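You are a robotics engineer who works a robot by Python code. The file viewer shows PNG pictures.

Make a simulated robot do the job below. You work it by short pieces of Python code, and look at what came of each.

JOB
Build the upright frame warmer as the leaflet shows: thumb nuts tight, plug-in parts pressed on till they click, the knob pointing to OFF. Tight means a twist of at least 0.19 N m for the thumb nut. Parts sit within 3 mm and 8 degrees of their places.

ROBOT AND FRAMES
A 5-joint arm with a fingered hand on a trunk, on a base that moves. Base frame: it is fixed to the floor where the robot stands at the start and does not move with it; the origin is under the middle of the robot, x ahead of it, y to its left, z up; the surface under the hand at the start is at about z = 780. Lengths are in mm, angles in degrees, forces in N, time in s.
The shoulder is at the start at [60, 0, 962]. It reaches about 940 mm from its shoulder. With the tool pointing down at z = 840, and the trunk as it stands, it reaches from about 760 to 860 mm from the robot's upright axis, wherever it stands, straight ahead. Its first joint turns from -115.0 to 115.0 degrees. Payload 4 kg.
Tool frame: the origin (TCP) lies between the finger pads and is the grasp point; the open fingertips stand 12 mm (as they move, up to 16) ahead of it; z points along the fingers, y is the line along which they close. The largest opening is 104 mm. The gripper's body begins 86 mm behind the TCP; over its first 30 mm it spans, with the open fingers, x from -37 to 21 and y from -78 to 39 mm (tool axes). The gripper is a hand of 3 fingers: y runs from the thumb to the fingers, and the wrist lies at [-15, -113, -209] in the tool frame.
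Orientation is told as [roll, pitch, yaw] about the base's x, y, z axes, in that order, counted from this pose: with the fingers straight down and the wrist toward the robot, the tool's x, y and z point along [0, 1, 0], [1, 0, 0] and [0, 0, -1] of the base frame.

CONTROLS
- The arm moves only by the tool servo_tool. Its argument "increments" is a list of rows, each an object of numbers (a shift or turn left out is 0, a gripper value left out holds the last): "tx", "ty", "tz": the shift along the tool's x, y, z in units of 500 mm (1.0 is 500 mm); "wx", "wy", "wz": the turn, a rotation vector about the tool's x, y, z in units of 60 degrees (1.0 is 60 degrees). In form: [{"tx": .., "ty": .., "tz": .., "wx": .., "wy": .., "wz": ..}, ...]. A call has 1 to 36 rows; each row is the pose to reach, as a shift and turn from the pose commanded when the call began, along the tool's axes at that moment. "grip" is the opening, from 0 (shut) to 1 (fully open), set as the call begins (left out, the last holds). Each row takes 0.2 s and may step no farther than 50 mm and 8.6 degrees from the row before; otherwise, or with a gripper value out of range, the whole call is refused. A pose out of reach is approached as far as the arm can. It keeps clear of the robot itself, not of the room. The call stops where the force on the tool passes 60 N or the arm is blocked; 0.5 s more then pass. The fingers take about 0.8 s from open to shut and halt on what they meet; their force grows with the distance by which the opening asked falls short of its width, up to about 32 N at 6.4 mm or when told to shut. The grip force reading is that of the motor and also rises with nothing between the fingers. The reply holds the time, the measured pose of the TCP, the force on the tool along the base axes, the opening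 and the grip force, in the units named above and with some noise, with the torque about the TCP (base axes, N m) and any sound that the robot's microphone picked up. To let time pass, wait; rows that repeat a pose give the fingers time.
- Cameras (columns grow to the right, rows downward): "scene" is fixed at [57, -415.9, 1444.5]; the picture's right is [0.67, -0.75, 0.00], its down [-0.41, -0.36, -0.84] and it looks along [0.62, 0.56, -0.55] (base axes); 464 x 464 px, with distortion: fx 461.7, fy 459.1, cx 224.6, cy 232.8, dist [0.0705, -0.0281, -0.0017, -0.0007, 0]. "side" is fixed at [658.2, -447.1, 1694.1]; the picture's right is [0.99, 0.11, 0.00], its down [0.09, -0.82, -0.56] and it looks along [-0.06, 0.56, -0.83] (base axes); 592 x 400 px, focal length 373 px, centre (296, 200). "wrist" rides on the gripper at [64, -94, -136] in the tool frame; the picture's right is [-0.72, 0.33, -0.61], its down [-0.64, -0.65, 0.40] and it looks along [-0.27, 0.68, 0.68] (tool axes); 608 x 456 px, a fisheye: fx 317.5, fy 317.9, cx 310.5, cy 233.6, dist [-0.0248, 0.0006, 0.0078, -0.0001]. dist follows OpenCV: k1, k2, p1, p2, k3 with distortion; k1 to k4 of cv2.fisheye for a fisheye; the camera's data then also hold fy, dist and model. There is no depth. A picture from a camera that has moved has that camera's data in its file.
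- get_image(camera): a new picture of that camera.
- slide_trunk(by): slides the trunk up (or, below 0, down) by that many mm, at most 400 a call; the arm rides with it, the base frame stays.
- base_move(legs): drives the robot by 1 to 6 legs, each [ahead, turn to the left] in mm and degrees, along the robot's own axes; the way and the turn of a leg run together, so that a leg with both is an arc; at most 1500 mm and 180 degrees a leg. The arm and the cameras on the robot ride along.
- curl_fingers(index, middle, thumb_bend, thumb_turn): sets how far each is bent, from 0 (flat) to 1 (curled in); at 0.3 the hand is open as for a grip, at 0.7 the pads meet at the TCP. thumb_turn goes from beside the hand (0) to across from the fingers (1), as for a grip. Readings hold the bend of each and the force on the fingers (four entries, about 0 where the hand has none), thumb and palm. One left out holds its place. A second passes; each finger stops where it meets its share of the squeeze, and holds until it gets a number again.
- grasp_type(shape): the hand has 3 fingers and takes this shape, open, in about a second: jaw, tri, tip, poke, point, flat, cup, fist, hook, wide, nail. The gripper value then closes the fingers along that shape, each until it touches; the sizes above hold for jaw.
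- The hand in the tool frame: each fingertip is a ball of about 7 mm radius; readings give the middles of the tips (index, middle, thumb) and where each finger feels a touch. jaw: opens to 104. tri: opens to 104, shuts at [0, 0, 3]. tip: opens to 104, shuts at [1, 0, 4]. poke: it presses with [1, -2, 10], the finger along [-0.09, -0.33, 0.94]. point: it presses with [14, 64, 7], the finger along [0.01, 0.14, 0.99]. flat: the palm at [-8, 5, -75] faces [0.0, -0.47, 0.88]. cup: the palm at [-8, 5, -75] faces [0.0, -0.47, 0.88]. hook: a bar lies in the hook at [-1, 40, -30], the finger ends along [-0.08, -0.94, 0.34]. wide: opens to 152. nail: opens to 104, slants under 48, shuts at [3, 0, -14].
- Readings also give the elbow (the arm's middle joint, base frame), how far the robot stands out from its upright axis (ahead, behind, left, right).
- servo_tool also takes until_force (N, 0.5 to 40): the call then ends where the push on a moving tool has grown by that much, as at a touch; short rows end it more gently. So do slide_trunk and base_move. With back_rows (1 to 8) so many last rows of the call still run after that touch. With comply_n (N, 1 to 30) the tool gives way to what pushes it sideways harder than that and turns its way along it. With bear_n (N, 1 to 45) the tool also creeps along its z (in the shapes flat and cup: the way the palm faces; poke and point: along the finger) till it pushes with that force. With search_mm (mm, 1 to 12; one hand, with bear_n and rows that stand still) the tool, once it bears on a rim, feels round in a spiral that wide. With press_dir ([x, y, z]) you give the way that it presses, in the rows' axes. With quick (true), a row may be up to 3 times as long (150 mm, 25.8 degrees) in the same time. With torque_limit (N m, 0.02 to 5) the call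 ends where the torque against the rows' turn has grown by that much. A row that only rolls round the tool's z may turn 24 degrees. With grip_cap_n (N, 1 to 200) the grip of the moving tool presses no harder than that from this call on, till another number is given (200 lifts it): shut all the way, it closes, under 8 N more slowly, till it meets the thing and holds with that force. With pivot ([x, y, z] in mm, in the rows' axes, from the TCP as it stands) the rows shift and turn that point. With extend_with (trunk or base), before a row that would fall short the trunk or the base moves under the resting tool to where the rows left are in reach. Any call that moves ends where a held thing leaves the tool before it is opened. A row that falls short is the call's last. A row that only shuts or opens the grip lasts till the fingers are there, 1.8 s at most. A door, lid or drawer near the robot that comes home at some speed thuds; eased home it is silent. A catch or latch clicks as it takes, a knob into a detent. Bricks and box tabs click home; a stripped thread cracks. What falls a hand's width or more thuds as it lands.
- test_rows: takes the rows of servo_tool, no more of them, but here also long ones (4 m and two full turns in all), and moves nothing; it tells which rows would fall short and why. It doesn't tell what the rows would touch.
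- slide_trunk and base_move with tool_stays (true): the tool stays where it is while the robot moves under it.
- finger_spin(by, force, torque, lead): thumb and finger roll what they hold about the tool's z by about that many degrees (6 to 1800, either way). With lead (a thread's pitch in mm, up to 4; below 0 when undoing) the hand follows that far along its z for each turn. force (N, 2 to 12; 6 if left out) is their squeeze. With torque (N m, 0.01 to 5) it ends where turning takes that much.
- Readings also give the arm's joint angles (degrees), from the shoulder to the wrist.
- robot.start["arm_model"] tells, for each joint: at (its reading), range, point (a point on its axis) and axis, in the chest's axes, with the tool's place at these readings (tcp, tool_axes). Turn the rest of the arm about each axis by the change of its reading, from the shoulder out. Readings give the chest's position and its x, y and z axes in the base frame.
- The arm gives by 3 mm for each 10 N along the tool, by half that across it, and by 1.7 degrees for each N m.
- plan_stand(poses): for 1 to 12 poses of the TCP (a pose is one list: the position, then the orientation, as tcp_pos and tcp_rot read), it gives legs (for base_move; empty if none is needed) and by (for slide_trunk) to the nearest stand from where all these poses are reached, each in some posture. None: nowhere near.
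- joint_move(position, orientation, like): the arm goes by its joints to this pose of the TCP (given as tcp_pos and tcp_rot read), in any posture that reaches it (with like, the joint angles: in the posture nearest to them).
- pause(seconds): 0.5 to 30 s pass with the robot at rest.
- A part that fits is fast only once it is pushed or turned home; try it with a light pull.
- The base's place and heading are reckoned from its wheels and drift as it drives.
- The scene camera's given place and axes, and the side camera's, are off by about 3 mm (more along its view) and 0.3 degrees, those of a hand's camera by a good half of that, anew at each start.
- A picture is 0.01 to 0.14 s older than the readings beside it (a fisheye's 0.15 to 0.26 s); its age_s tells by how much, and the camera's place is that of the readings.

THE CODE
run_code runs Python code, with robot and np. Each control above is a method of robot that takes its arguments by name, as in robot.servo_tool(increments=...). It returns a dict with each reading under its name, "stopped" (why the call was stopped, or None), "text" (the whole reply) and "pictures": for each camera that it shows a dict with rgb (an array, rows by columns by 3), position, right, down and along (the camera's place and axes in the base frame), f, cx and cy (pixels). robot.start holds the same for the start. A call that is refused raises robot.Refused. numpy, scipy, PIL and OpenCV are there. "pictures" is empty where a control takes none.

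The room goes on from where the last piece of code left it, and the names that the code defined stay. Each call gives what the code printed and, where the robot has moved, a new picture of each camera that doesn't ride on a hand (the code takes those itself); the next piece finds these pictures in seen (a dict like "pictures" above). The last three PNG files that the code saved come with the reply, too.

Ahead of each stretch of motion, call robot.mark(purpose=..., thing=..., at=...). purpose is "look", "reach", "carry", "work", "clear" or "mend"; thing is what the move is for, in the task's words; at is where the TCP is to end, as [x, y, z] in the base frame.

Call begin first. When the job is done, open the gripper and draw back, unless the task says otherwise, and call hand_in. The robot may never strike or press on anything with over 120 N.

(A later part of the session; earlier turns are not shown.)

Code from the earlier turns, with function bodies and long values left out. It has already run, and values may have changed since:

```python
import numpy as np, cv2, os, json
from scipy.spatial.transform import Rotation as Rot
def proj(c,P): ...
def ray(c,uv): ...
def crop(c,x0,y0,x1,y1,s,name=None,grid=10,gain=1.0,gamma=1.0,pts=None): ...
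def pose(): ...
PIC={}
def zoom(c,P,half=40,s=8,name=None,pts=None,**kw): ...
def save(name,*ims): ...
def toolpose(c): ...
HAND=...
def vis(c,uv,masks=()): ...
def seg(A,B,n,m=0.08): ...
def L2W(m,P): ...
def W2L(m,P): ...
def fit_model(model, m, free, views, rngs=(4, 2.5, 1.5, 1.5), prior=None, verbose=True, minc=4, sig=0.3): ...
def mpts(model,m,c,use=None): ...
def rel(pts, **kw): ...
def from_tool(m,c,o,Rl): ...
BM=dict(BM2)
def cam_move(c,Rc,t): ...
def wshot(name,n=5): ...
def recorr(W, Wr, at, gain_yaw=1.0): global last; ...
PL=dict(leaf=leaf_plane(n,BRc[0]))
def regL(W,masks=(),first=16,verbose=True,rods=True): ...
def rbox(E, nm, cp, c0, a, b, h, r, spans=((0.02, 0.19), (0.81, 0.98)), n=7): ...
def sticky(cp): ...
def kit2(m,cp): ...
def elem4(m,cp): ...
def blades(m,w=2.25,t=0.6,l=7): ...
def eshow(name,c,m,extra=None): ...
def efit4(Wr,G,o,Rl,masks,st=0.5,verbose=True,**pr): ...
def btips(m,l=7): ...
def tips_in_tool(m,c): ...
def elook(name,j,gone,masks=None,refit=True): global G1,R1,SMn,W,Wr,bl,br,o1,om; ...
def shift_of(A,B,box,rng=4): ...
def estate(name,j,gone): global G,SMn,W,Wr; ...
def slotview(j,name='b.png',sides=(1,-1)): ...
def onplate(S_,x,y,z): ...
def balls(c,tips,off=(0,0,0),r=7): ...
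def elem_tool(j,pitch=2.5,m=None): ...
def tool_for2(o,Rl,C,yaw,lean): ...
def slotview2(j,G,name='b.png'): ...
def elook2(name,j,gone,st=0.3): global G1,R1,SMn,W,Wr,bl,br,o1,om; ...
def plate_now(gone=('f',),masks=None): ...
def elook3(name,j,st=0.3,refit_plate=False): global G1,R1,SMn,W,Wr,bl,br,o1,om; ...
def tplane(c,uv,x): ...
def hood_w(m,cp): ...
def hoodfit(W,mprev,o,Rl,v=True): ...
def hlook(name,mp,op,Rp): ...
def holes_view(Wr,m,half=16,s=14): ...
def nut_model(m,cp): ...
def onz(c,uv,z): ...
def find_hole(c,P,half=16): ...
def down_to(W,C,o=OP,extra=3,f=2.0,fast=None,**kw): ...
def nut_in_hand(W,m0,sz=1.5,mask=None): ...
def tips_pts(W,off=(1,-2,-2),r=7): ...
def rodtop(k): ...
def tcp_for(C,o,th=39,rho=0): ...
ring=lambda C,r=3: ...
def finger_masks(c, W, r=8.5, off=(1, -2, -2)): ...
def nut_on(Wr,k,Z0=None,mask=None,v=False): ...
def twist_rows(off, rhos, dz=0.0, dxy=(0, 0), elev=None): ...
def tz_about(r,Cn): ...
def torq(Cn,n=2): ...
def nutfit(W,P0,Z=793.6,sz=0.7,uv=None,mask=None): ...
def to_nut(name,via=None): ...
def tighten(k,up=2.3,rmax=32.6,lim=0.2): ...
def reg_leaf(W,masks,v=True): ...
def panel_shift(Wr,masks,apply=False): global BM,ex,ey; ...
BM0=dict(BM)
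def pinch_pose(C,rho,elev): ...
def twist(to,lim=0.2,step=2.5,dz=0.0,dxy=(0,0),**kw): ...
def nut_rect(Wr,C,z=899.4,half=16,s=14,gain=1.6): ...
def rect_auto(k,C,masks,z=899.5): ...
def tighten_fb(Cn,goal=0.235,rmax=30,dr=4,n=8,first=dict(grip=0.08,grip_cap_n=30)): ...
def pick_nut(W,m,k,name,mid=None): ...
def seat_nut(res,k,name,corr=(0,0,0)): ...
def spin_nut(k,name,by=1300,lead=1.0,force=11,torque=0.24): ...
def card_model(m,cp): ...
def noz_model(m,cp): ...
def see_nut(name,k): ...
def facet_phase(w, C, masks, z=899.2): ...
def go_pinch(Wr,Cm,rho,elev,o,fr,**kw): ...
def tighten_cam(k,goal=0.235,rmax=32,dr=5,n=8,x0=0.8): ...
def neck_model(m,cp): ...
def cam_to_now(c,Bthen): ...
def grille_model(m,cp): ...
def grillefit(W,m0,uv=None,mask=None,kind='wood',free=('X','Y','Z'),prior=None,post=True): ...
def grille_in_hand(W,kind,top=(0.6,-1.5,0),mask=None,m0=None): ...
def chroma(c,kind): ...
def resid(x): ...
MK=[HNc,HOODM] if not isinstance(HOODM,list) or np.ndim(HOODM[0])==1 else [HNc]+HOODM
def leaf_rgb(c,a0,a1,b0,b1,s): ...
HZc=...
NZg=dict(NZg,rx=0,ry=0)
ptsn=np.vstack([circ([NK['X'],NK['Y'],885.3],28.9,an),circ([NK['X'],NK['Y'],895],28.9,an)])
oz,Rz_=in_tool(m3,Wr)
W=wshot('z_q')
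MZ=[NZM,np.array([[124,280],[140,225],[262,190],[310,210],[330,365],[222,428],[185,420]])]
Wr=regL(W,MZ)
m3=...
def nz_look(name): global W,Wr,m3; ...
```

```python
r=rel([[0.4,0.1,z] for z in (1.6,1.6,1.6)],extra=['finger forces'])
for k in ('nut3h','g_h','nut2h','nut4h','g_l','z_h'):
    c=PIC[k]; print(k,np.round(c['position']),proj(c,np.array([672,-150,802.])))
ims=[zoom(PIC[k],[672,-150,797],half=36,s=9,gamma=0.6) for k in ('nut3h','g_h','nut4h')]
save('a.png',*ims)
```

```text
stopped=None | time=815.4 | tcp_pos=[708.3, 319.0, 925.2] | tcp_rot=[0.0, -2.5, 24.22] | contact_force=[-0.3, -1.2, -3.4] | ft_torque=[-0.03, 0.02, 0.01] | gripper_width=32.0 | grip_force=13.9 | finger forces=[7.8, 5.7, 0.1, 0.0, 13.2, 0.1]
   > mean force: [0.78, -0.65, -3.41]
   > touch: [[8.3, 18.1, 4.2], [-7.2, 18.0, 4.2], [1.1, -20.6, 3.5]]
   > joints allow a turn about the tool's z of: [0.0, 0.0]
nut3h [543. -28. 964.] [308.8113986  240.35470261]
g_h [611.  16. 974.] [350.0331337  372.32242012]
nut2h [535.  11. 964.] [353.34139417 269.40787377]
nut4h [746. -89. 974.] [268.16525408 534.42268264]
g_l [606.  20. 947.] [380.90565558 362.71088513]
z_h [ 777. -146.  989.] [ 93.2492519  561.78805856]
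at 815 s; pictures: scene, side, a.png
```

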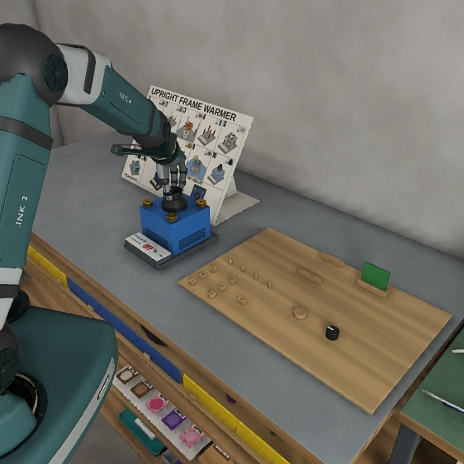

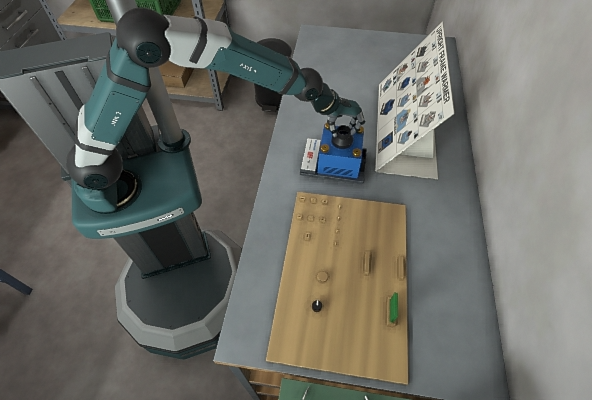

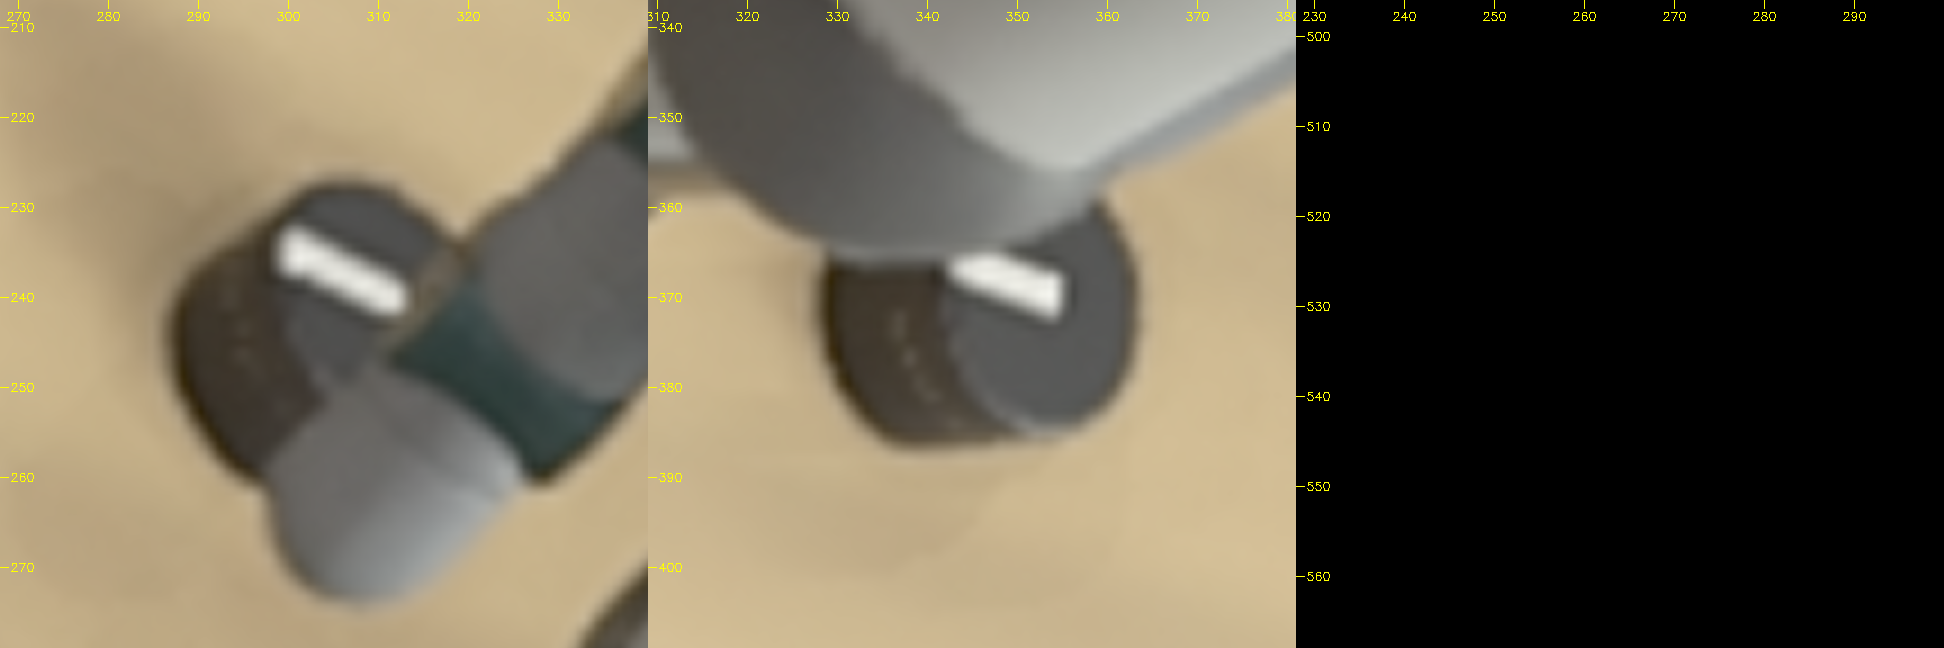

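```python
print(BM)
REG={}
for k in ('g_u','g_v','z_p','z_t'):
    REG[k]=regL(PIC[k],MZ if k[0]=='z' else MK,verbose=False)
S0=L2W(BM,np.array([[-93,-37,20.]]))[0]; print(S0)
ims=[zoom(REG[k],S0,half=20,s=12,gamma=1.0) for k in REG]
save('a.png',*ims)
print({k:np.round(PIC[k]['position']) for k in PIC if 'position' in PIC[k] and PIC[k]['position'][1]>200 and PIC[k].get('model')=='fisheye'})
```

```text
{'X': np.float64(707.1076379345794), 'Y': np.float64(319.41086870358276), 'Z': np.float64(796.7906338153664), 'yaw': np.float64(-3.868523223806448), 'a': 45.95, 'b': 45.92, 'h': np.float64(98.62483835450541), 'rr': np.float64(2.7858930785345586), 'px0': np.float64(-111.53087481185106), 'px1': np.float64(-68.16380092359435), 'py': np.float64(64.6151147371214), 'pz': np.float64(14.837724073387436), 'Ro': np.float64(24.582778117047777), 'Ri': np.float64(21.51546244187308), 'rh': np.float64(14.036874706359951), 'bx': np.float64(80.95173817129421), 'by': np.float64(69.7072293255046), 'rt': np.float64(2.9953802588804654), 'gx0': np.float64(63.95698006956313), 'gx1': np.float64(78.45665419947655), 'gy0': np.float64(21.168429671162574), 'gy1': np.float64(31.742264888146966), 'gh': np.float64(34.4176174791941), 'z0_BL': 60, 'z0_BR': 60, 'z0_FL': 60, 'z0_FR': 60}
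[611.82325335 288.76962109 816.79063382]
{'m_carry': array([ 600.,  335., 1086.]), 'm_ring': array([ 592.,  395., 1007.]), 'm_pre': array([597., 396., 978.]), 'm_in': array([596., 397., 968.]), 'm_in2': array([589., 397., 952.]), 'm_done': array([ 595.,  396., 1073.]), 'f_pre': array([ 595.,  393., 1025.]), 'f_touch': array([ 596.,  393., 1010.]), 'f_touch2': array([ 597.,  393., 1010.]), 'f_s': array([ 602.,  398., 1010.]), 'f_m1': array([ 603.,  396., 1009.]), 'f_m2': array([ 638.,  398., 1016.]), 'f_m3': array([ 637.,  396., 1013.]), 'f_done': array([ 598.,  389., 1067.]), 'd1': array([ 598.,  389., 1067.]), 'd2': array([ 701.,  405., 1048.]), 'd3': array([ 695.,  408., 1002.]), 'd4': array([ 692.,  404., 1123.]), 'd10': array([588., 395., 991.]), 'd11': array([592., 394., 971.]), 'd12': array([591., 396., 966.]), 'd13': array([ 598.,  395., 1070.]), 's0h': array([ 630.,  229., 1002.]), 's0g': array([634., 228., 980.]), 's0p': array([ 627.,  437., 1098.]), 's0q': array([ 622.,  434., 1081.]), 's0r': array([623., 433., 978.]), 's1p': array([ 648.,  360., 1098.]), 's1q': array([ 643.,  360., 1082.]), 's2p': array([ 538.,  423., 1096.]), 's2q': array([ 533.,  422., 1083.]), 's3p': array([ 559.,  347., 1098.]), 's3q': array([ 551.,  349., 1080.]), 'p_r': array([ 589.,  367., 1072.]), 'p_s': array([ 602.,  368., 1044.]), 'p_t': array([ 601.,  372., 1042.]), 'p_u': array([602., 371., 996.]), 'p_u_r': array([602., 370., 996.]), 'u_c': array([ 676.,  204., 1077.]), 'u_r': array([ 619.,  393., 1022.]), 'u_r2': array([ 619.,  392., 1022.]), 'u_r3': array([ 598.,  337., 1055.]), 'u_r4': array([ 606.,  342., 1012.]), 'u_r5': array([ 607.,  342., 1009.]), 'u_r6': array([ 599.,  336., 1001.]), 'u_r7': array([ 599.,  337., 1000.]), 'u_r8': array([598., 338., 999.]), 'u_r9': array([600.,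 338., 998.]), 'u_r4r': array([ 608.,  342., 1013.]), 'u_r5r': array([ 608.,  342., 1008.]), 'u_r6r': array([ 600.,  336., 1002.]), 'u_r7r': array([ 600.,  337., 1000.]), 'u_r8r': array([ 599.,  336., 1000.]), 'u_r9r': array([ 601.,  337., 1000.]), 'u_ra': array([ 599.,  337., 1000.]), 'u_rb': array([597., 336., 998.]), 'u_rc': array([ 596.,  336., 1038.]), 'u_rd': array([ 600.,  339., 1003.]), 'u_re': array([ 599.,  337., 1001.]), 'u_rf': array([ 602.,  338., 1001.]), 'u_rg': array([596., 337., 999.]), 'u_rh': array([ 597.,  337., 1000.]), 'u_ri': array([597., 339., 998.]), 'f30': array([597., 339., 998.]), 'f31': array([597., 339., 998.]), 'f32': array([ 597.,  340., 1000.]), 'f33': array([597., 339., 997.]), 'f34': array([ 602.,  340., 1000.]), 'e1h': array([494., 223., 990.]), 'e1l': array([492., 228., 935.]), 'e1g': array([492., 228., 935.]), 'e1c': array([ 603.,  316., 1052.]), 'e1d': array([ 597.,  397., 1052.]), 'e1p': array([ 610.,  415., 1021.]), 'e1q': array([ 610.,  415., 1019.]), 'e1r': array([ 611.,  414., 1018.]), 'e1s': array([ 611.,  416., 1018.]), 'e1t': array([ 611.,  415., 1019.]), 'e1u': array([ 611.,  414., 1016.]), 'e1v': array([ 613.,  415., 1017.]), 'e1w': array([ 613.,  415., 1019.]), 'e1x': array([ 613.,  415., 1012.]), 'e2h': array([536., 202., 996.]), 'e2l': array([536., 217., 947.]), 'e2g': array([537., 216., 945.]), 'e2c': array([ 574.,  280., 1047.]), 'e2d': array([ 560.,  428., 1046.]), 'e2p': array([ 569.,  414., 1006.]), 'e2q': array([ 568.,  416., 1000.]), 'e2r': array([567., 417., 993.]), 'e2s': array([ 568.,  416., 1007.]), 'e2t': array([557., 398., 997.]), 'e3h': array([ 571.,  252., 1055.]), 'e3l': array([573., 221., 945.]), 'e3g': array([571., 222., 945.]), 'e3c': array([ 552.,  301., 1045.]), 'e3d': array([ 544.,  406., 1044.]),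 'e3p': array([ 541.,  410., 1000.]), 'e3q': array([ 541.,  409., 1003.]), 'e3r': array([543., 410., 999.]), 'e3s0': array([541., 409., 999.]), 'e3s': array([541., 409., 999.]), 'e3t': array([541., 410., 998.]), 'e3u': array([540., 409., 996.]), 'e3v': array([540., 410., 995.]), 'e3w': array([ 540.,  409., 1009.]), 'e3x': array([531., 389., 996.]), 'h_d': array([ 604.,  320., 1132.]), 'h_p': array([ 600.,  389., 1133.]), 'h_q': array([ 597.,  390., 1083.]), 'h_r': array([ 598.,  387., 1034.]), 'h_s': array([ 599.,  388., 1019.]), 'n_0': array([ 566.,  403., 1071.]), 'n1p': array([ 619.,  396., 1055.]), 'n1q': array([ 621.,  399., 1036.]), 'n1r': array([ 621.,  399., 1036.]), 'n1s': array([ 621.,  399., 1036.]), 'n1t': array([ 620.,  403., 1034.]), 'n1u': array([ 620.,  401., 1034.]), 'n1v': array([ 633.,  405., 1042.]), 'n1w': array([ 637.,  395., 1047.]), 'nut2p': array([ 547.,  309., 1055.]), 'nut2q': array([ 545.,  310., 1045.]), 'nut2r': array([ 543.,  309., 1037.]), 'nut2s': array([ 542.,  309., 1032.]), 'nut2t': array([ 561.,  307., 1046.]), 'nut2u': array([ 558.,  307., 1046.]), 'nut2v': array([ 513.,  291., 1026.]), 'nut2w': array([ 515.,  292., 1020.]), 'nut2x': array([ 514.,  290., 1007.]), 'nut2y': array([ 542.,  304., 1034.]), 'nut2z': array([ 550.,  300., 1042.]), 'nut2A': array([ 549.,  299., 1042.]), 'nut3p': array([ 527.,  381., 1052.]), 'nut3q': array([ 527.,  382., 1035.]), 'nut3s': array([ 526.,  382., 1030.]), 'nut3t': array([ 544.,  379., 1046.]), 'nut4p': array([ 643.,  322., 1061.]), 'nut4q': array([ 640.,  320., 1045.]), 'nut4s': array([ 630.,  322., 1033.]), 'nut4t': array([ 630.,  323., 1033.]), 'nut4u': array([ 631.,  323., 1035.]), 'nut4v': array([ 633.,  325., 1037.]), 'nut4w': array([ 630.,  308., 1033.]), 'nut4x': array([ 633.,  313., 1033.]),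 'nut4y': array([ 635.,  312., 1054.]), 'nut4z': array([ 626.,  298., 1025.]), 'tw': array([ 643.,  301., 1040.]), 'nut4A': array([ 646.,  299., 1043.]), 'g_p': array([ 588.,  335., 1057.]), 'g_q': array([ 586.,  334., 1041.]), 'g_r': array([ 586.,  336., 1038.]), 'g_r2': array([ 586.,  336., 1038.]), 'g_s': array([ 585.,  334., 1033.]), 'g_t': array([ 584.,  333., 1031.]), 'g_u': array([ 584.,  333., 1030.]), 'g_v': array([ 582.,  329., 1071.]), 'z_p': array([ 579.,  333., 1095.]), 'z_q': array([ 589.,  338., 1072.]), 'z_r': array([ 588.,  337., 1060.]), 'z_s': array([ 588.,  335., 1058.]), 'z_t': array([ 588.,  334., 1060.])}
at 815 s; pictures: a.png
```

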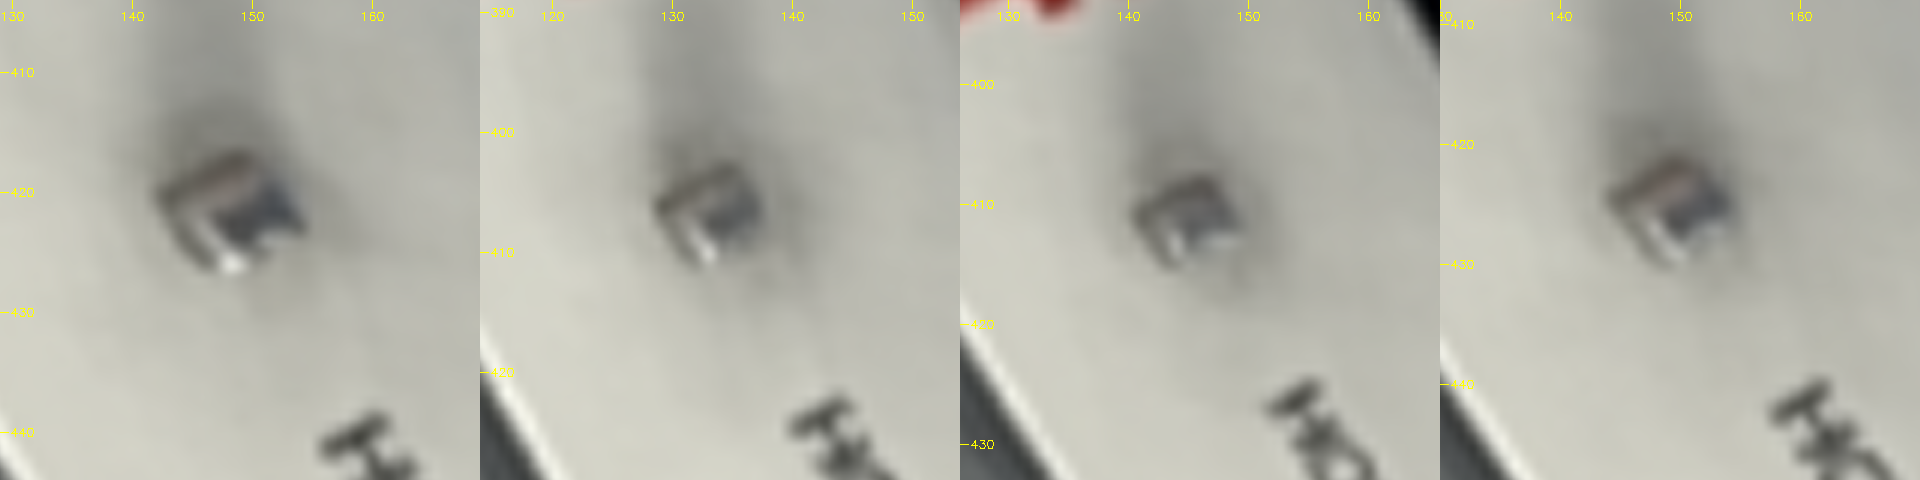

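```python
def T_between(A,B):
    Rc=Rot.from_euler('z',B['yaw']-A['yaw'],degrees=True).as_matrix(); return Rc,np.array([B['X'],B['Y'],0])-Rc@np.array([A['X'],A['Y'],0])
Rb,tb=T_between(BM,BM0); Rf,tf=T_between(BM0,BM)
plc=PL['panel']; plo=(Rb@plc[0]+tb,Rb@plc[1],Rb@plc[2],*plc[3:])
S00=L2W(BM0,np.array([[-93,-37,20.]]))[0]
cands=[]
for k,c in PIC.items():
    if c.get('model')!='fisheye': continue
    if k=='nut2h': break
    uv=proj(c,S00); d=S00-c['position']
    if 10<uv[0]<598 and 10<uv[1]<446 and np.hypot(uv[0]-310,uv[1]-233)<330 and np.dot(d,c['along'])>0 and np.linalg.norm(d)<330: cands.append((k,np.round(d).tolist(),int(np.linalg.norm(d)),uv.round(0).tolist()))
for x in cands: print(x)
```

```text
('m_carry', [11.0, -43.0, -269.0], 272, [143.0, 396.0])
('f_done', [13.0, -97.0, -250.0], 268, [206.0, 441.0])
('d1', [13.0, -97.0, -250.0], 268, [206.0, 441.0])
('s2p', [73.0, -131.0, -279.0], 316, [255.0, 419.0])
('s2q', [78.0, -130.0, -266.0], 306, [252.0, 425.0])
('s3p', [52.0, -55.0, -281.0], 290, [179.0, 370.0])
('s3q', [60.0, -57.0, -264.0], 276, [178.0, 378.0])
('p_r', [22.0, -75.0, -256.0], 267, [217.0, 446.0])
('e1h', [117.0, 69.0, -174.0], 220, [93.0, 186.0])
('e1l', [119.0, 65.0, -118.0], 179, [123.0, 129.0])
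('e1g', [119.0, 64.0, -118.0], 179, [123.0, 130.0])
('e1c', [8.0, -24.0, -235.0], 236, [107.0, 428.0])
('e2h', [75.0, 91.0, -179.0], 214, [50.0, 188.0])
('e2l', [75.0, 75.0, -130.0], 167, [77.0, 151.0])
('e2g', [74.0, 76.0, -128.0], 166, [75.0, 148.0])
('e2c', [37.0, 13.0, -231.0], 233, [83.0, 376.0])
('e3h', [40.0, 40.0, -239.0], 245, [70.0, 313.0])
('e3l', [38.0, 71.0, -128.0], 151, [16.0, 201.0])
('e3g', [40.0, 70.0, -128.0], 151, [22.0, 201.0])
('e3c', [59.0, -9.0, -228.0], 236, [123.0, 375.0])
('e3x', [80.0, -97.0, -179.0], 218, [261.0, 424.0])
('h_d', [7.0, -28.0, -316.0], 316, [134.0, 396.0])
('h_q', [14.0, -98.0, -267.0], 284, [211.0, 445.0])
at 815 s; pictures: none, as the robot has not moved
```

```python
PL['panel']=plo; SH={}
try:
    for k in ('e1l','e2l','e3l','e3h','e1c','e3x','e2c'):
        try: SH[k]=cam_move(regL(PIC[k],[HAND],first=16,rods=True),Rf,tf)
        except Exception as e: print(k,e)
finally: PL['panel']=plc
ims=[zoom(SH[k],S0,half=18,s=13) for k in SH]
save('a.png',*ims[:4]); save('b.png',*ims[4:])
```

```text
regL {'leaf': 0, 'panel': 22} med 0.011 adj [ 0.44 -2.22 -0.54  0.04  0.24 -0.1 ] sd [0.27 0.08 0.28] tool [604.28 156.23 809.68] [ 0.04 -7.55 -2.43]
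regL {'leaf': 0, 'panel': 14} med 0.024 adj [-0.47  3.    0.37  0.    0.34  0.07] sd [0.28 0.15 0.51] tool [637.53 156.03 811.69] [ 0.17 -1.93  0.15]
regL {'leaf': 0, 'panel': 1} med 0.0 adj [-0.12 -0.54 -0.27 -0.01 -0.    0.01] sd [2.89 3.24 7.14] tool [672.92 151.3  809.69] [-0.12 -2.41 -2.34]
regL {'leaf': 35, 'panel': 15} med 0.02 adj [ 0.63  0.59  1.14 -0.11  0.05  0.21] sd [0.05 0.03 0.11] tool [678.59 189.81 924.26] [-0.34 -3.73  1.36]
regL {'leaf': 92, 'panel': 21} med 0.026 adj [ 0.61 -1.72  1.2  -0.05 -0.   -0.17] sd [0.03 0.01 0.05] tool [725.45 265.97 927.93] [-0.03 -7.69  7.52]
regL {'leaf': 112, 'panel': 26} med 0.025 adj [ 1.62 -0.38  1.48 -0.14 -0.13  0.01] sd [0.02 0.01 0.05] tool [662.89 336.08 882.36] [ -0.31 -12.62   5.49]
regL {'leaf': 88, 'panel': 18} med 0.029 adj [-0.15  4.31  0.8  -0.13  0.03 -0.01] sd [0.03 0.02 0.07] tool [702.19 235.63 929.24] [  0.06 -10.6    7.3 ]
at 815 s; pictures: a.png, b.png
```

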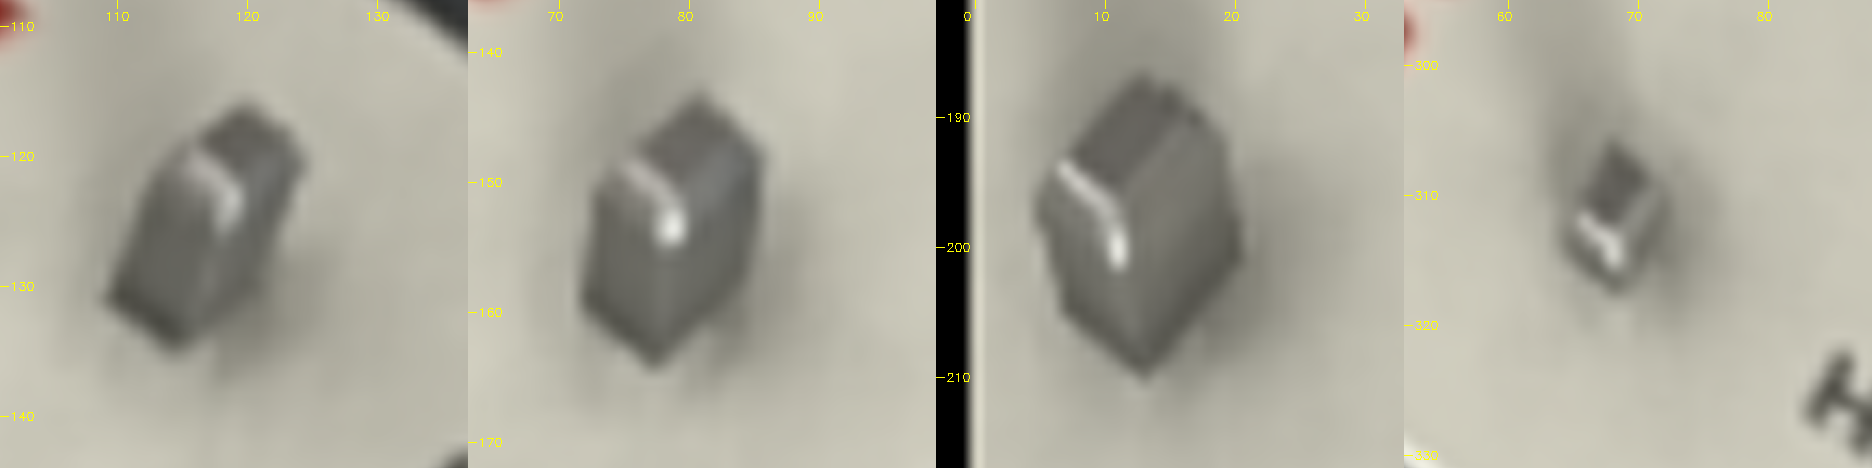

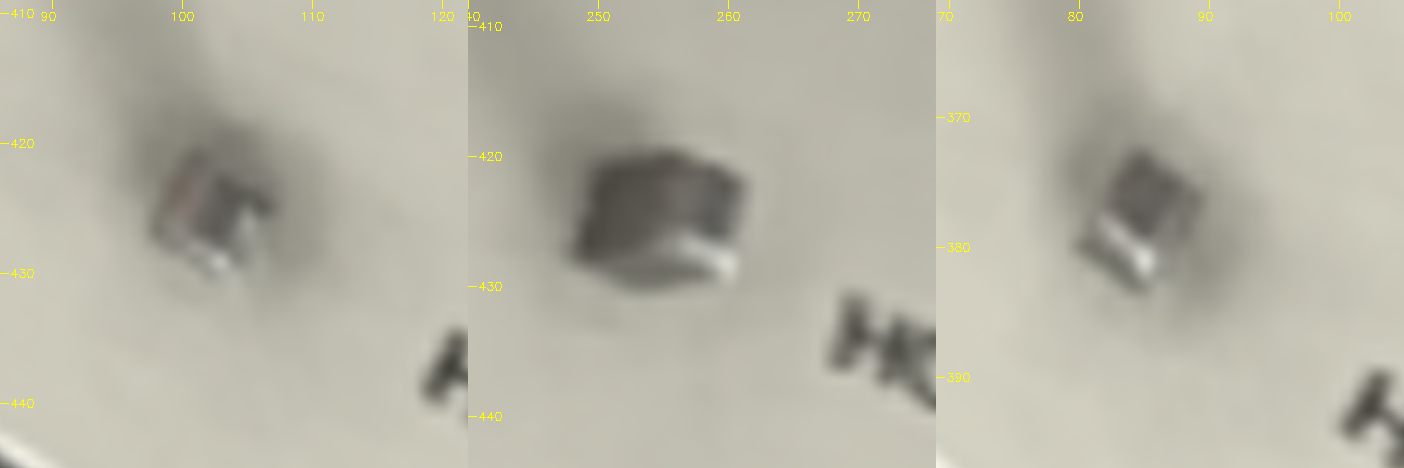

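```python
from scipy.spatial import ConvexHull
def shaft_verts(m):
    V=[]
    for z,d in ((0,0),(m['h']-m['ch'],0),(m['h'],m['cd'])):
        for sx in (-1,1):
            for sy in (-1,1): V.append([sx*(m['a']-d),sy*(m['b']-d),z])
    return np.array(V)
def shaft_model(m,cp):
    V=shaft_verts(m); d=-np.asarray(cp,float); d/=np.linalg.norm(d); u=np.cross(d,[0.3,0.1,1]); u/=np.linalg.norm(u); v=np.cross(d,u)
    key=tuple(np.round(np.asarray(cp)/8)); 
    if key not in HULLS:
        r=V-cp; q=np.c_[r@u,r@v]/(r@d)[:,None]; HULLS[key]=ConvexHull(q).vertices
    h=HULLS[key]; return {f'e{i}':seg(V[h[i]],V[h[(i+1)%len(h)]],3,0.25) for i in range(len(h))}
class Near(dict):
    def __contains__(s,k): return any(np.abs(np.array(q)-k).max()<=1 for q in s.keys())
    def __getitem__(s,k): return [v for q,v in s.items() if np.abs(np.array(q)-k).max()<=1][0]
HULLS=Near()
SF=dict(X=S0[0],Y=S0[1],Z=BM['Z']+BM['pz'],yaw=BM['yaw'],a=2.5,b=2.5,h=10,ch=2,cd=0.8)
vs=[dict(cam=SH[k],st=0.3,sr=0.02) for k in ('e1l','e2l','e3x','e3h','e1c','e2c')]+[dict(cam=REG[k],st=0.3,sr=0.02) for k in ('g_u','g_v')]
SF,cams=fit_model(shaft_model,SF,['X','Y','a','b','h','ch','cd','yaw'],vs,rngs=(2.5,1.5,1.2,1.0),prior={'ch':(2,0.7),'cd':(0.8,0.4)},minc=6)
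print(W2L(BM,np.array([SF['X'],SF['Y'],SF['Z']+SF['h']])))
ims=[zoom(c,S0,half=16,s=14,pts=np.vstack([mpts(shaft_model,SF,c),L2W(SF,shaft_verts(SF))])) for c in cams]
save('a.png',*ims[:4]); save('b.png',*ims[4:])
```

```text
{'X': '612.00±0.14', 'Y': '289.23±0.14', 'a': '2.94±0.09', 'b': '3.79±0.09', 'h': '8.88±0.50', 'ch': '1.94±0.50', 'cd': '0.80±0.30', 'yaw': '-7.17±2.28'}
  view n 20 med 0.15 adj [-0.04  0.03 -0.03 -0.    0.    0.  ]
  view n 22 med 0.26 adj [-0.02 -0.05 -0.01 -0.    0.    0.  ]
  view n 10 med 0.09 adj [-0.08  0.04 -0.05  0.    0.   -0.  ]
  view n 14 med 0.12 adj [ 0.04  0.04  0.01  0.   -0.   -0.  ]
  view n 13 med 0.16 adj [ 0.16 -0.02  0.   -0.   -0.   -0.  ]
  view n 15 med 0.07 adj [ 0.01 -0.04  0.   -0.   -0.    0.  ]
  view n 11 med 0.13 adj [-0.07 -0.01 -0.01 -0.    0.   -0.  ]
  view n 17 med 0.32 adj [ 0.01  0.01 -0.01  0.   -0.   -0.  ]
[-92.85397198 -36.52839257  23.71423814]
at 815 s; pictures: a.png, b.png
```

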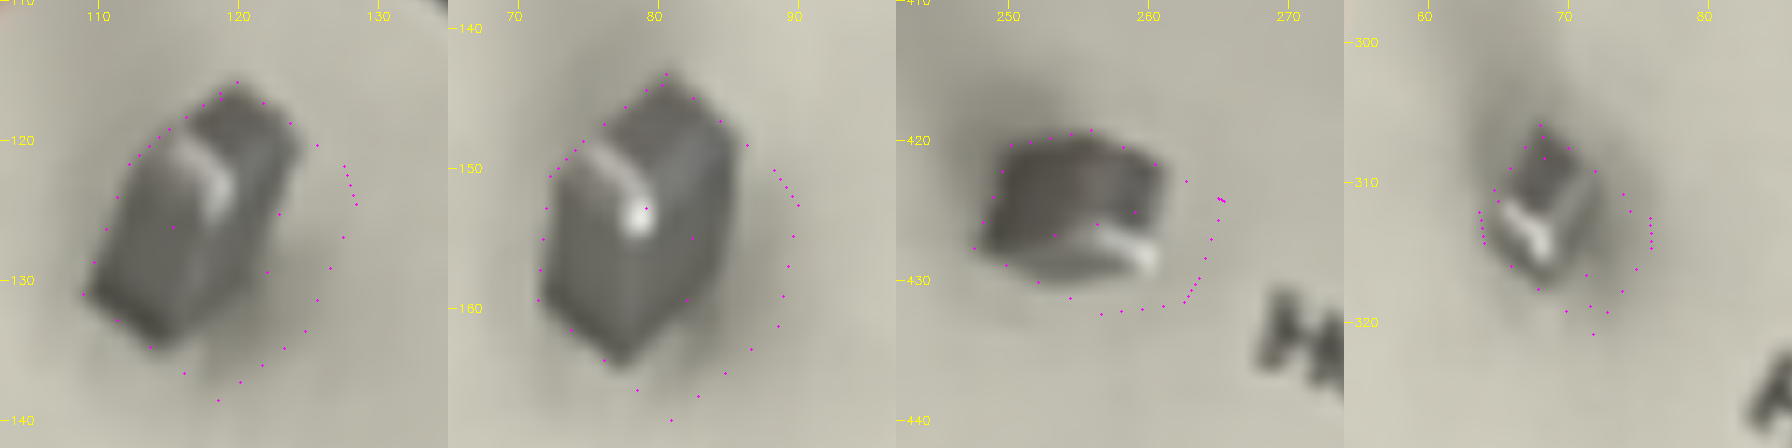

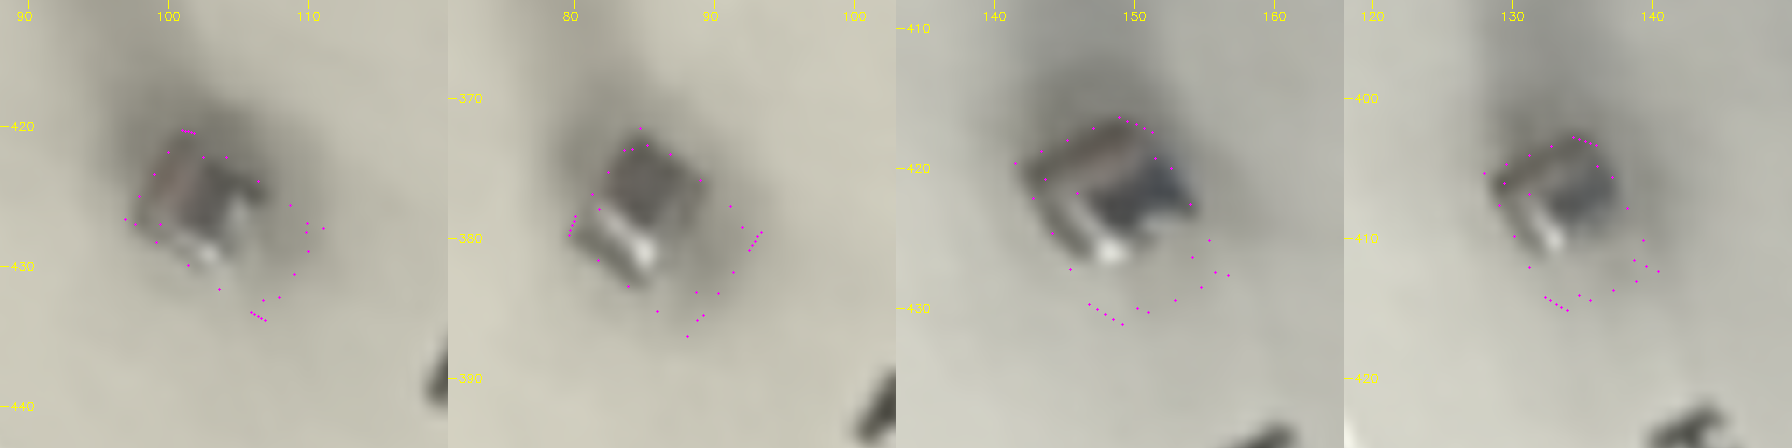

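```python
q=L2W(BM,np.array([[-92.85,-35.1,0]]))[0]; HULLS=Near()
SF=dict(SF,X=q[0],Y=q[1],a=2.8,b=2.2,yaw=BM['yaw'])
SF,cams=fit_model(shaft_model,SF,['X','Y','a','b','h','ch','cd','yaw'],vs,rngs=(1.5,1.2,1.0),prior={'ch':(2,0.7),'cd':(0.8,0.4)},minc=8)
print(W2L(BM,np.array([SF['X'],SF['Y'],SF['Z']+SF['h']])))
ims=[zoom(c,S0,half=16,s=14,pts=np.vstack([mpts(shaft_model,SF,c),L2W(SF,shaft_verts(SF))])) for c in cams]
save('a.png',*ims[:4]); save('b.png',*ims[4:])
```

```text
{'X': '612.20±0.13', 'Y': '290.83±0.13', 'a': '2.99±0.07', 'b': '2.19±0.07', 'h': '8.88±0.43', 'ch': '1.87±0.41', 'cd': '0.75±0.25', 'yaw': '-5.49±2.03'}
  view n 24 med 0.09 adj [-0.03  0.06 -0.02 -0.    0.    0.  ]
  view n 24 med 0.08 adj [-0.06  0.05 -0.02 -0.   -0.    0.  ]
  view n 24 med 0.15 adj [-0.11 -0.02 -0.01  0.    0.   -0.  ]
  view n 16 med 0.04 adj [ 0.02  0.1   0.02  0.   -0.   -0.  ]
  view n 15 med 0.14 adj [ 0.2  -0.12  0.02 -0.   -0.    0.  ]
  view n 18 med 0.11 adj [ 0.02 -0.02  0.   -0.   -0.    0.  ]
  view n 15 med 0.09 adj [-0.03  0.01 -0.01  0.    0.   -0.  ]
  view n 14 med 0.14 adj [-0.   -0.06  0.01 -0.    0.    0.  ]
[-92.76492273 -34.91434833  23.71981047]
at 815 s; pictures: a.png, b.png
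```

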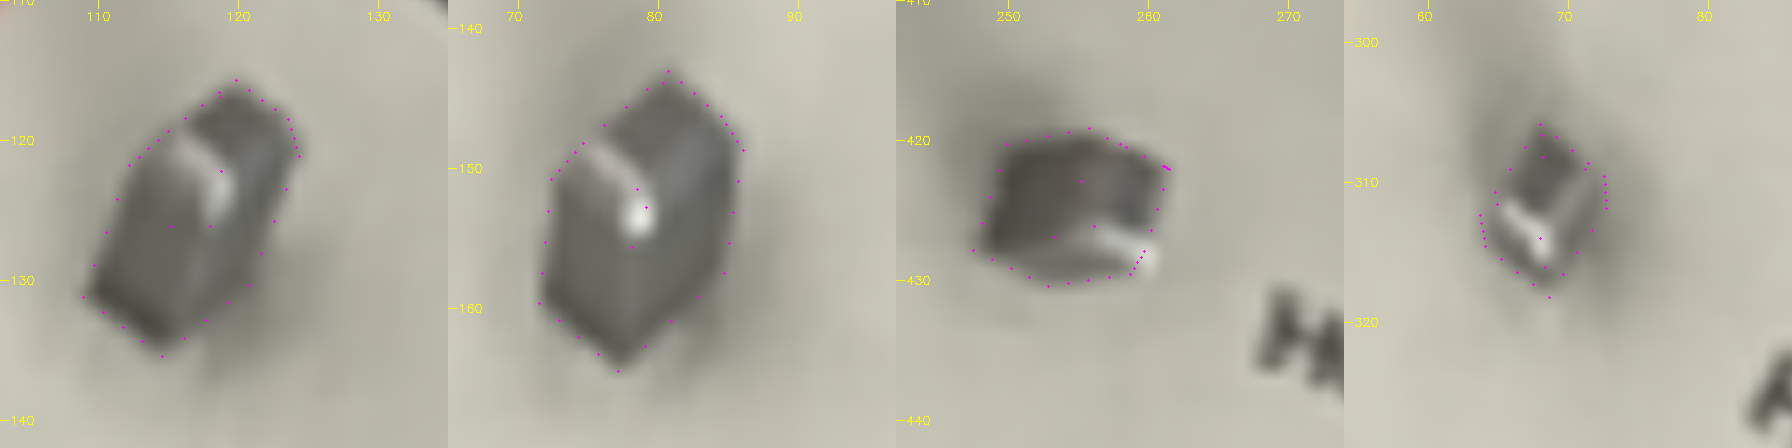

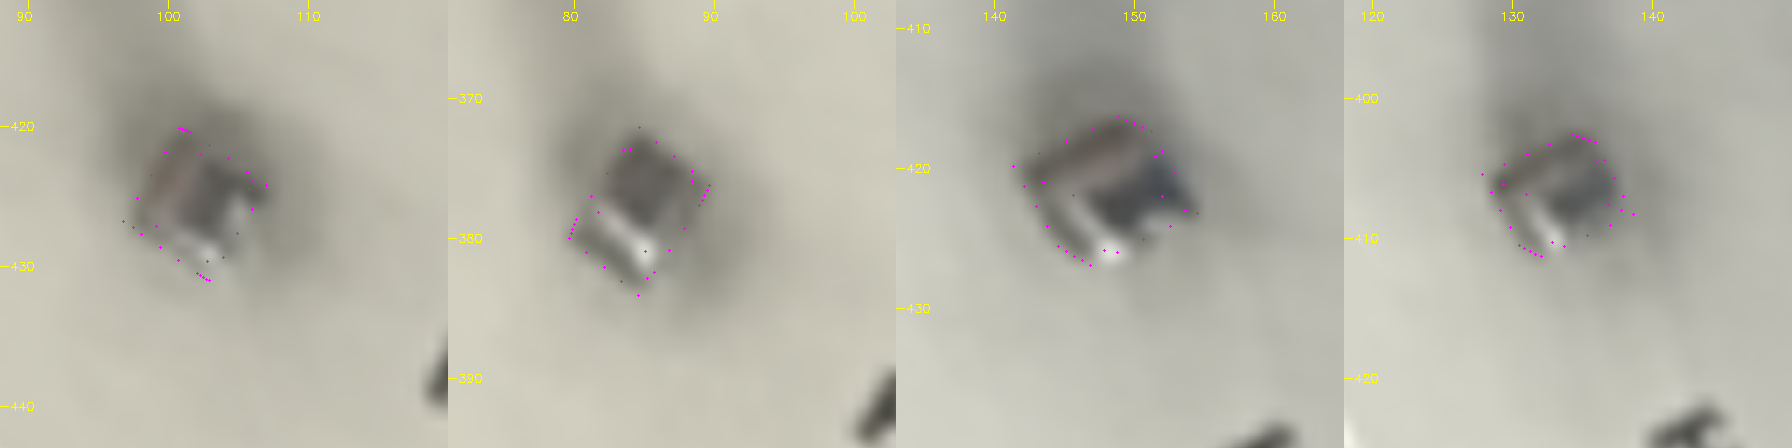

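```python
def on_toolx(c,uv,x):
    p,R=toolpose(c); o=R.T@(np.asarray(c['position'])-p); out=[]
    for q in np.atleast_2d(uv):
        d=R.T@np.asarray(ray(c,q)).reshape(3); out.append(o+d*(x-o[0])/d[0])
    return np.array(out)
def tool_grid(c,x,ys,zs):
    p,R=toolpose(c); return np.array([p+R@[x,y,z] for y in ys for z in zs])
c=PIC['nut2p']; print(c['tips'])
a=crop(c,250,150,450,380,4.5,gamma=0.7,pts=tips_pts(c))
c2=PIC['z_p']; b=crop(c2,250,150,450,380,4.5,gamma=0.7,pts=tips_pts(c2))
save('a.png',a,b)
```

```text
[[ -0.6  14.2   4.2]
 [ -7.5  -3.1 -58.3]
 [  0.  -19.6   3.1]]
at 815 s; pictures: a.png
```

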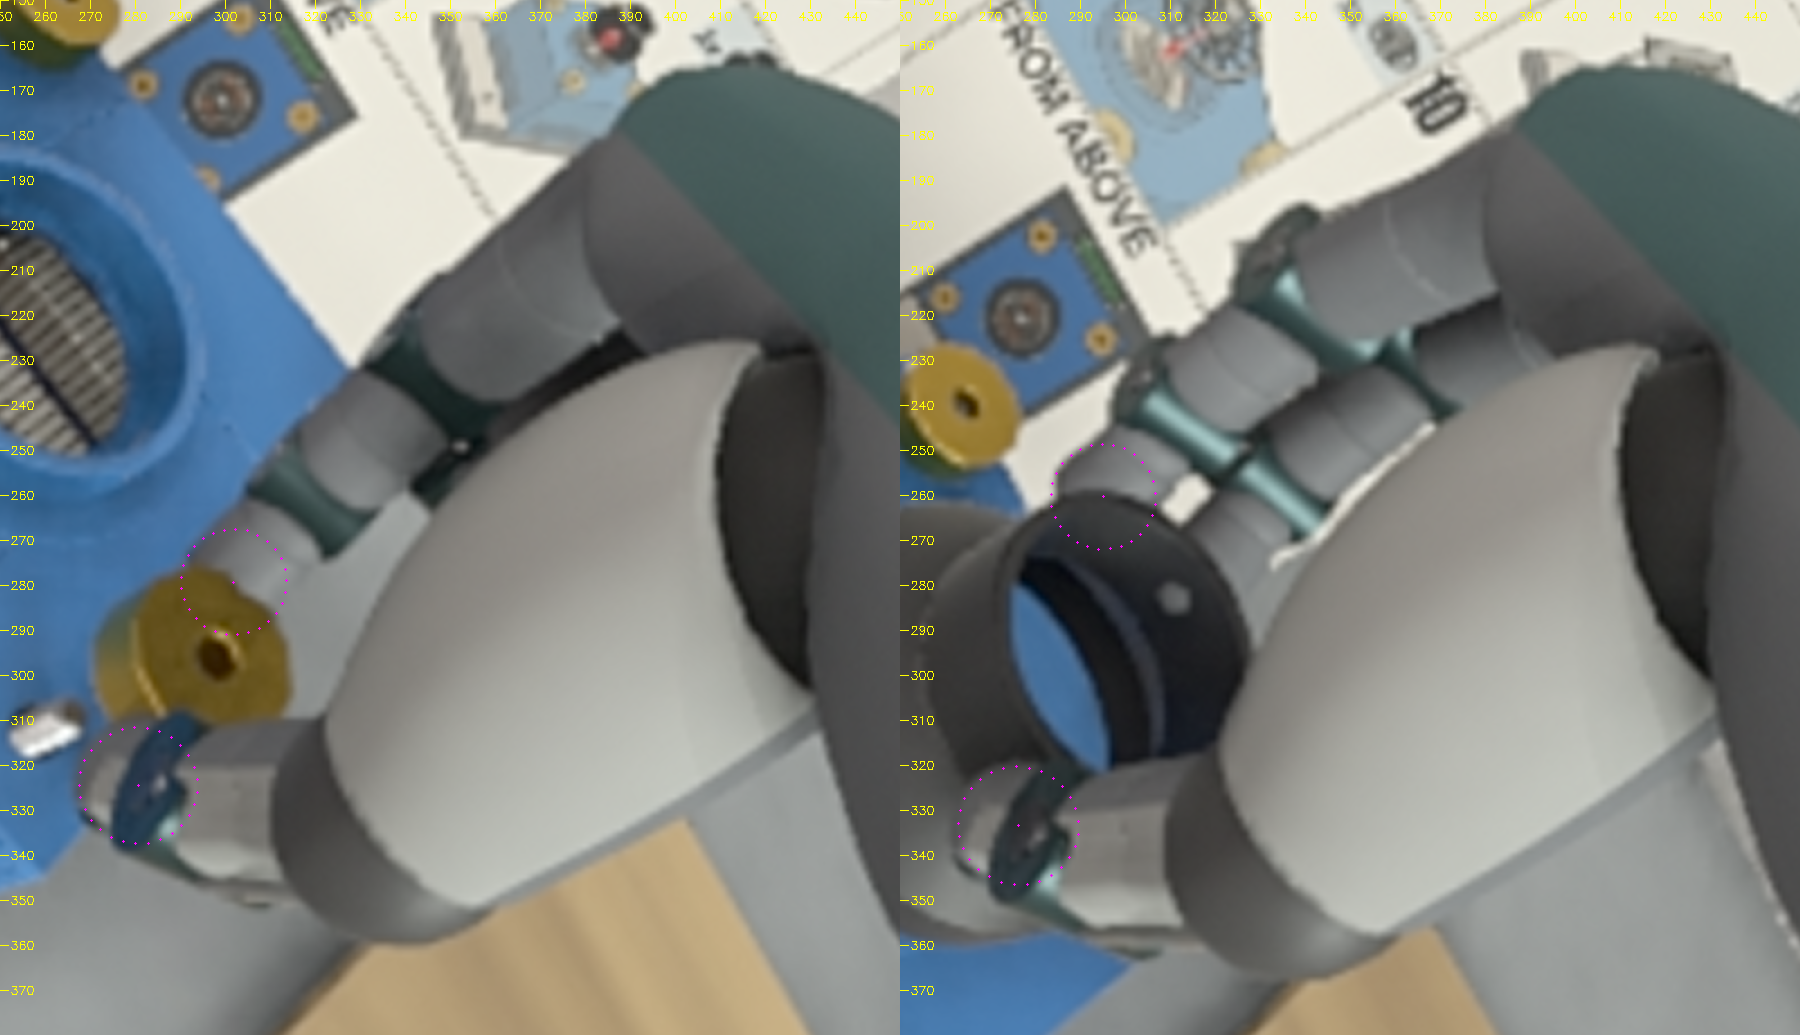

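```python
print('tri index DIP,PIP',on_toolx(c2,[[304,233],[333,207]],18).round(1), 'MCP-ish',on_toolx(c2,[[395,200]],14).round(1))
print('tri thumb IP',on_toolx(c2,[[279.5,335]],9).round(1),on_toolx(c2,[[279.5,335]],11).round(1),'thumb MCP',on_toolx(c2,[[335,340]],1).round(1))
print('tip index DIP,PIP (outer face)',on_toolx(c,[[309,250],[339,222]],9).round(1))
print('tip thumb IP',on_toolx(c,[[283.5,323]],9).round(1),on_toolx(c,[[283.5,323]],11).round(1))
print(c2['tips'])
# the guides, before the hood went on
gp=L2W(BM0,np.array([[71,26.5,34.4],[71,-26.5,34.4]]))
out=[]
for k,cc in PIC.items():
    if k=='h_d': break
    if cc.get('model')!='fisheye': continue
    for j in (0,1):
        uv=proj(cc,gp[j]); d=gp[j]-cc['position']
        if 10<uv[0]<598 and 10<uv[1]<446 and np.dot(d,cc['along'])>0 and np.linalg.norm(d)<270 and vis(cc,uv[None],[HAND])[0]: out.append((int(np.linalg.norm(d)),k,j,np.round(d).tolist(),uv.round(0).tolist()))
for x in sorted(out)[:40]: print(x)
```

```text
tri index DIP,PIP [[ 18.   28.1 -12.2]
 [ 18.   36.4 -34.2]] MCP-ish [[ 14.   10.9 -79.8]]
tri thumb IP [[  9.  -37.8 -20.2]] [[ 11.  -39.9 -24.5]] thumb MCP [[  1.  -41.1 -50.3]]
tip index DIP,PIP (outer face) [[  9.   23.9  -8.6]
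 [  9.   35.2 -30.3]]
tip thumb IP [[  9.  -30.7 -18.7]] [[ 11.  -33.1 -23. ]]
[[  8.8  21.8   3.9]
 [ -8.3  21.9   4. ]
 [  0.1 -25.5   3.2]]
(187, 'd3', 0, [70.0, -32.0, -171.0], [291.0, 210.0])
(214, 'm_in2', 0, [176.0, -20.0, -120.0], [319.0, 195.0])
(218, 'm_in', 0, [169.0, -21.0, -137.0], [312.0, 197.0])
(221, 'd12', 0, [174.0, -19.0, -135.0], [316.0, 203.0])
(223, 'd11', 0, [174.0, -18.0, -140.0], [310.0, 203.0])
(223, 'f_m3', 0, [128.0, -19.0, -182.0], [284.0, 194.0])
(224, 'm_pre', 0, [169.0, -20.0, -146.0], [302.0, 203.0])
(224, 's0g', 1, [139.0, 96.0, -149.0], [94.0, 85.0])
(225, 'f_m2', 0, [127.0, -22.0, -185.0], [285.0, 195.0])
(228, 'd2', 0, [64.0, -29.0, -217.0], [263.0, 230.0])
(232, 'p_u', 0, [164.0, 6.0, -165.0], [293.0, 218.0])
(232, 'p_u_r', 0, [163.0, 7.0, -165.0], [292.0, 217.0])
(239, 'd10', 0, [177.0, -19.0, -160.0], [295.0, 215.0])
(239, 'u_r5r', 0, [157.0, 35.0, -177.0], [261.0, 274.0])
(240, 'u_r', 0, [147.0, -16.0, -191.0], [244.0, 259.0])
(240, 'u_r2', 0, [146.0, -16.0, -190.0], [243.0, 258.0])
(241, 'f_m1', 0, [162.0, -19.0, -178.0], [274.0, 213.0])
(241, 's0h', 1, [142.0, 95.0, -171.0], [94.0, 106.0])
(242, 'f_s', 0, [163.0, -22.0, -179.0], [278.0, 215.0])
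(245, 'e1r', 0, [154.0, -37.0, -187.0], [277.0, 263.0])
(245, 'f_touch2', 0, [168.0, -17.0, -178.0], [270.0, 212.0])
(246, 'f_touch', 0, [169.0, -16.0, -179.0], [271.0, 210.0])
(247, 'm_ring', 0, [173.0, -18.0, -175.0], [282.0, 216.0])
(248, 's0g', 0, [132.0, 149.0, -149.0], [37.0, 57.0])
(251, 'e3l', 1, [199.0, 103.0, -114.0], [182.0, 32.0])
(252, 'e3g', 1, [201.0, 102.0, -114.0], [186.0, 34.0])
(257, 's1h', 1, [139.0, 131.0, -173.0], [40.0, 91.0])
(258, 'f_pre', 0, [170.0, -16.0, -194.0], [264.0, 218.0])
(259, 'e2r', 0, [198.0, -40.0, -162.0], [280.0, 253.0])
(262, 'e2q', 0, [197.0, -39.0, -169.0], [273.0, 257.0])
(263, 's0h', 0, [135.0, 147.0, -171.0], [41.0, 79.0])
(265, 'e2p', 0, [196.0, -38.0, -175.0], [269.0, 258.0])
(267, 'e2s', 0, [197.0, -39.0, -176.0], [269.0, 261.0])
(267, 'e2t', 0, [208.0, -21.0, -166.0], [256.0, 233.0])
(267, 'p_t', 0, [164.0, 5.0, -211.0], [269.0, 248.0])
(268, 'p_s', 0, [163.0, 8.0, -213.0], [264.0, 248.0])
at 815 s; pictures: none, as the robot has not moved
```

```python
PL['panel']=plo; GC={}
try:
    for k in ('d3','m_in2','f_m3','d2','s0g','p_u','d12','s0h'):
        try: GC[k]=cam_move(regL(PIC[k],[HAND],first=16,rods=True),Rf,tf)
        except Exception as e: print(k,e)
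finally: PL['panel']=plc
gpn=L2W(BM,np.array([[71,26.5,28],[71,-26.5,28]]))
ims=[zoom(GC[k],gpn[1 if k in('s0g','s0h') else 0],half=28,s=8.5,gamma=0.6) for k in GC]
save('a.png',*ims[:4]); save('b.png',*ims[4:])
```

```text
regL {'leaf': 26, 'panel': 4} med 0.036 adj [ 0.07 -0.1  -0.32 -0.1   0.13 -0.1 ] sd [0.03 0.02 0.03] tool [722.27 352.26 831.21] [ 5.34 22.13 -9.1 ]
regL {'leaf': 63, 'panel': 13} med 0.019 adj [-0.42 -0.43 -0.23 -0.1   0.25 -0.08] sd [0.02 0.01 0.05] tool [701.24 346.66 818.23] [-0.29 -2.98  8.1 ]
regL {'leaf': 39, 'panel': 22} med 0.022 adj [ 0.5   1.71  0.37 -0.05  0.12 -0.09] sd [0.02 0.01 0.04] tool [701.61 342.27 852.85] [ 4.29 11.87 -1.33]
regL {'leaf': 34, 'panel': 20} med 0.026 adj [-0.25  0.23 -0.22 -0.08  0.01  0.04] sd [0.03 0.01 0.02] tool [727.21 349.32 877.86] [ 5.26 22.1  -9.13]
regL {'leaf': 1, 'panel': 0} med 0.0 adj [ 0.11 -0.41 -0.3  -0.02  0.01 -0.02] sd [6.09 5.47 5.4 ] tool [716.38 146.66 840.09] [  0.06   0.3  -10.58]
regL {'leaf': 66, 'panel': 16} med 0.023 adj [ 0.39 -1.2  -0.01 -0.12  0.06 -0.02] sd [0.01 0.01 0.05] tool [704.48 343.32 848.97] [ 8.76 -0.01  9.19]
regL {'leaf': 70, 'panel': 17} med 0.023 adj [-0.72  0.27  0.31 -0.08  0.1   0.02] sd [0.01 0.01 0.04] tool [700.85 346.02 831.44] [-3.34 -0.09 12.37]
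regL {'leaf': 3, 'panel': 1} med 0.015 adj [ 1.02 -0.23  0.27  0.01 -0.29 -0.01] sd [0.52 0.13 0.86] tool [713.27 147.96 862.77] [  0.13   0.15 -10.56]
at 815 s; pictures: a.png, b.png
```

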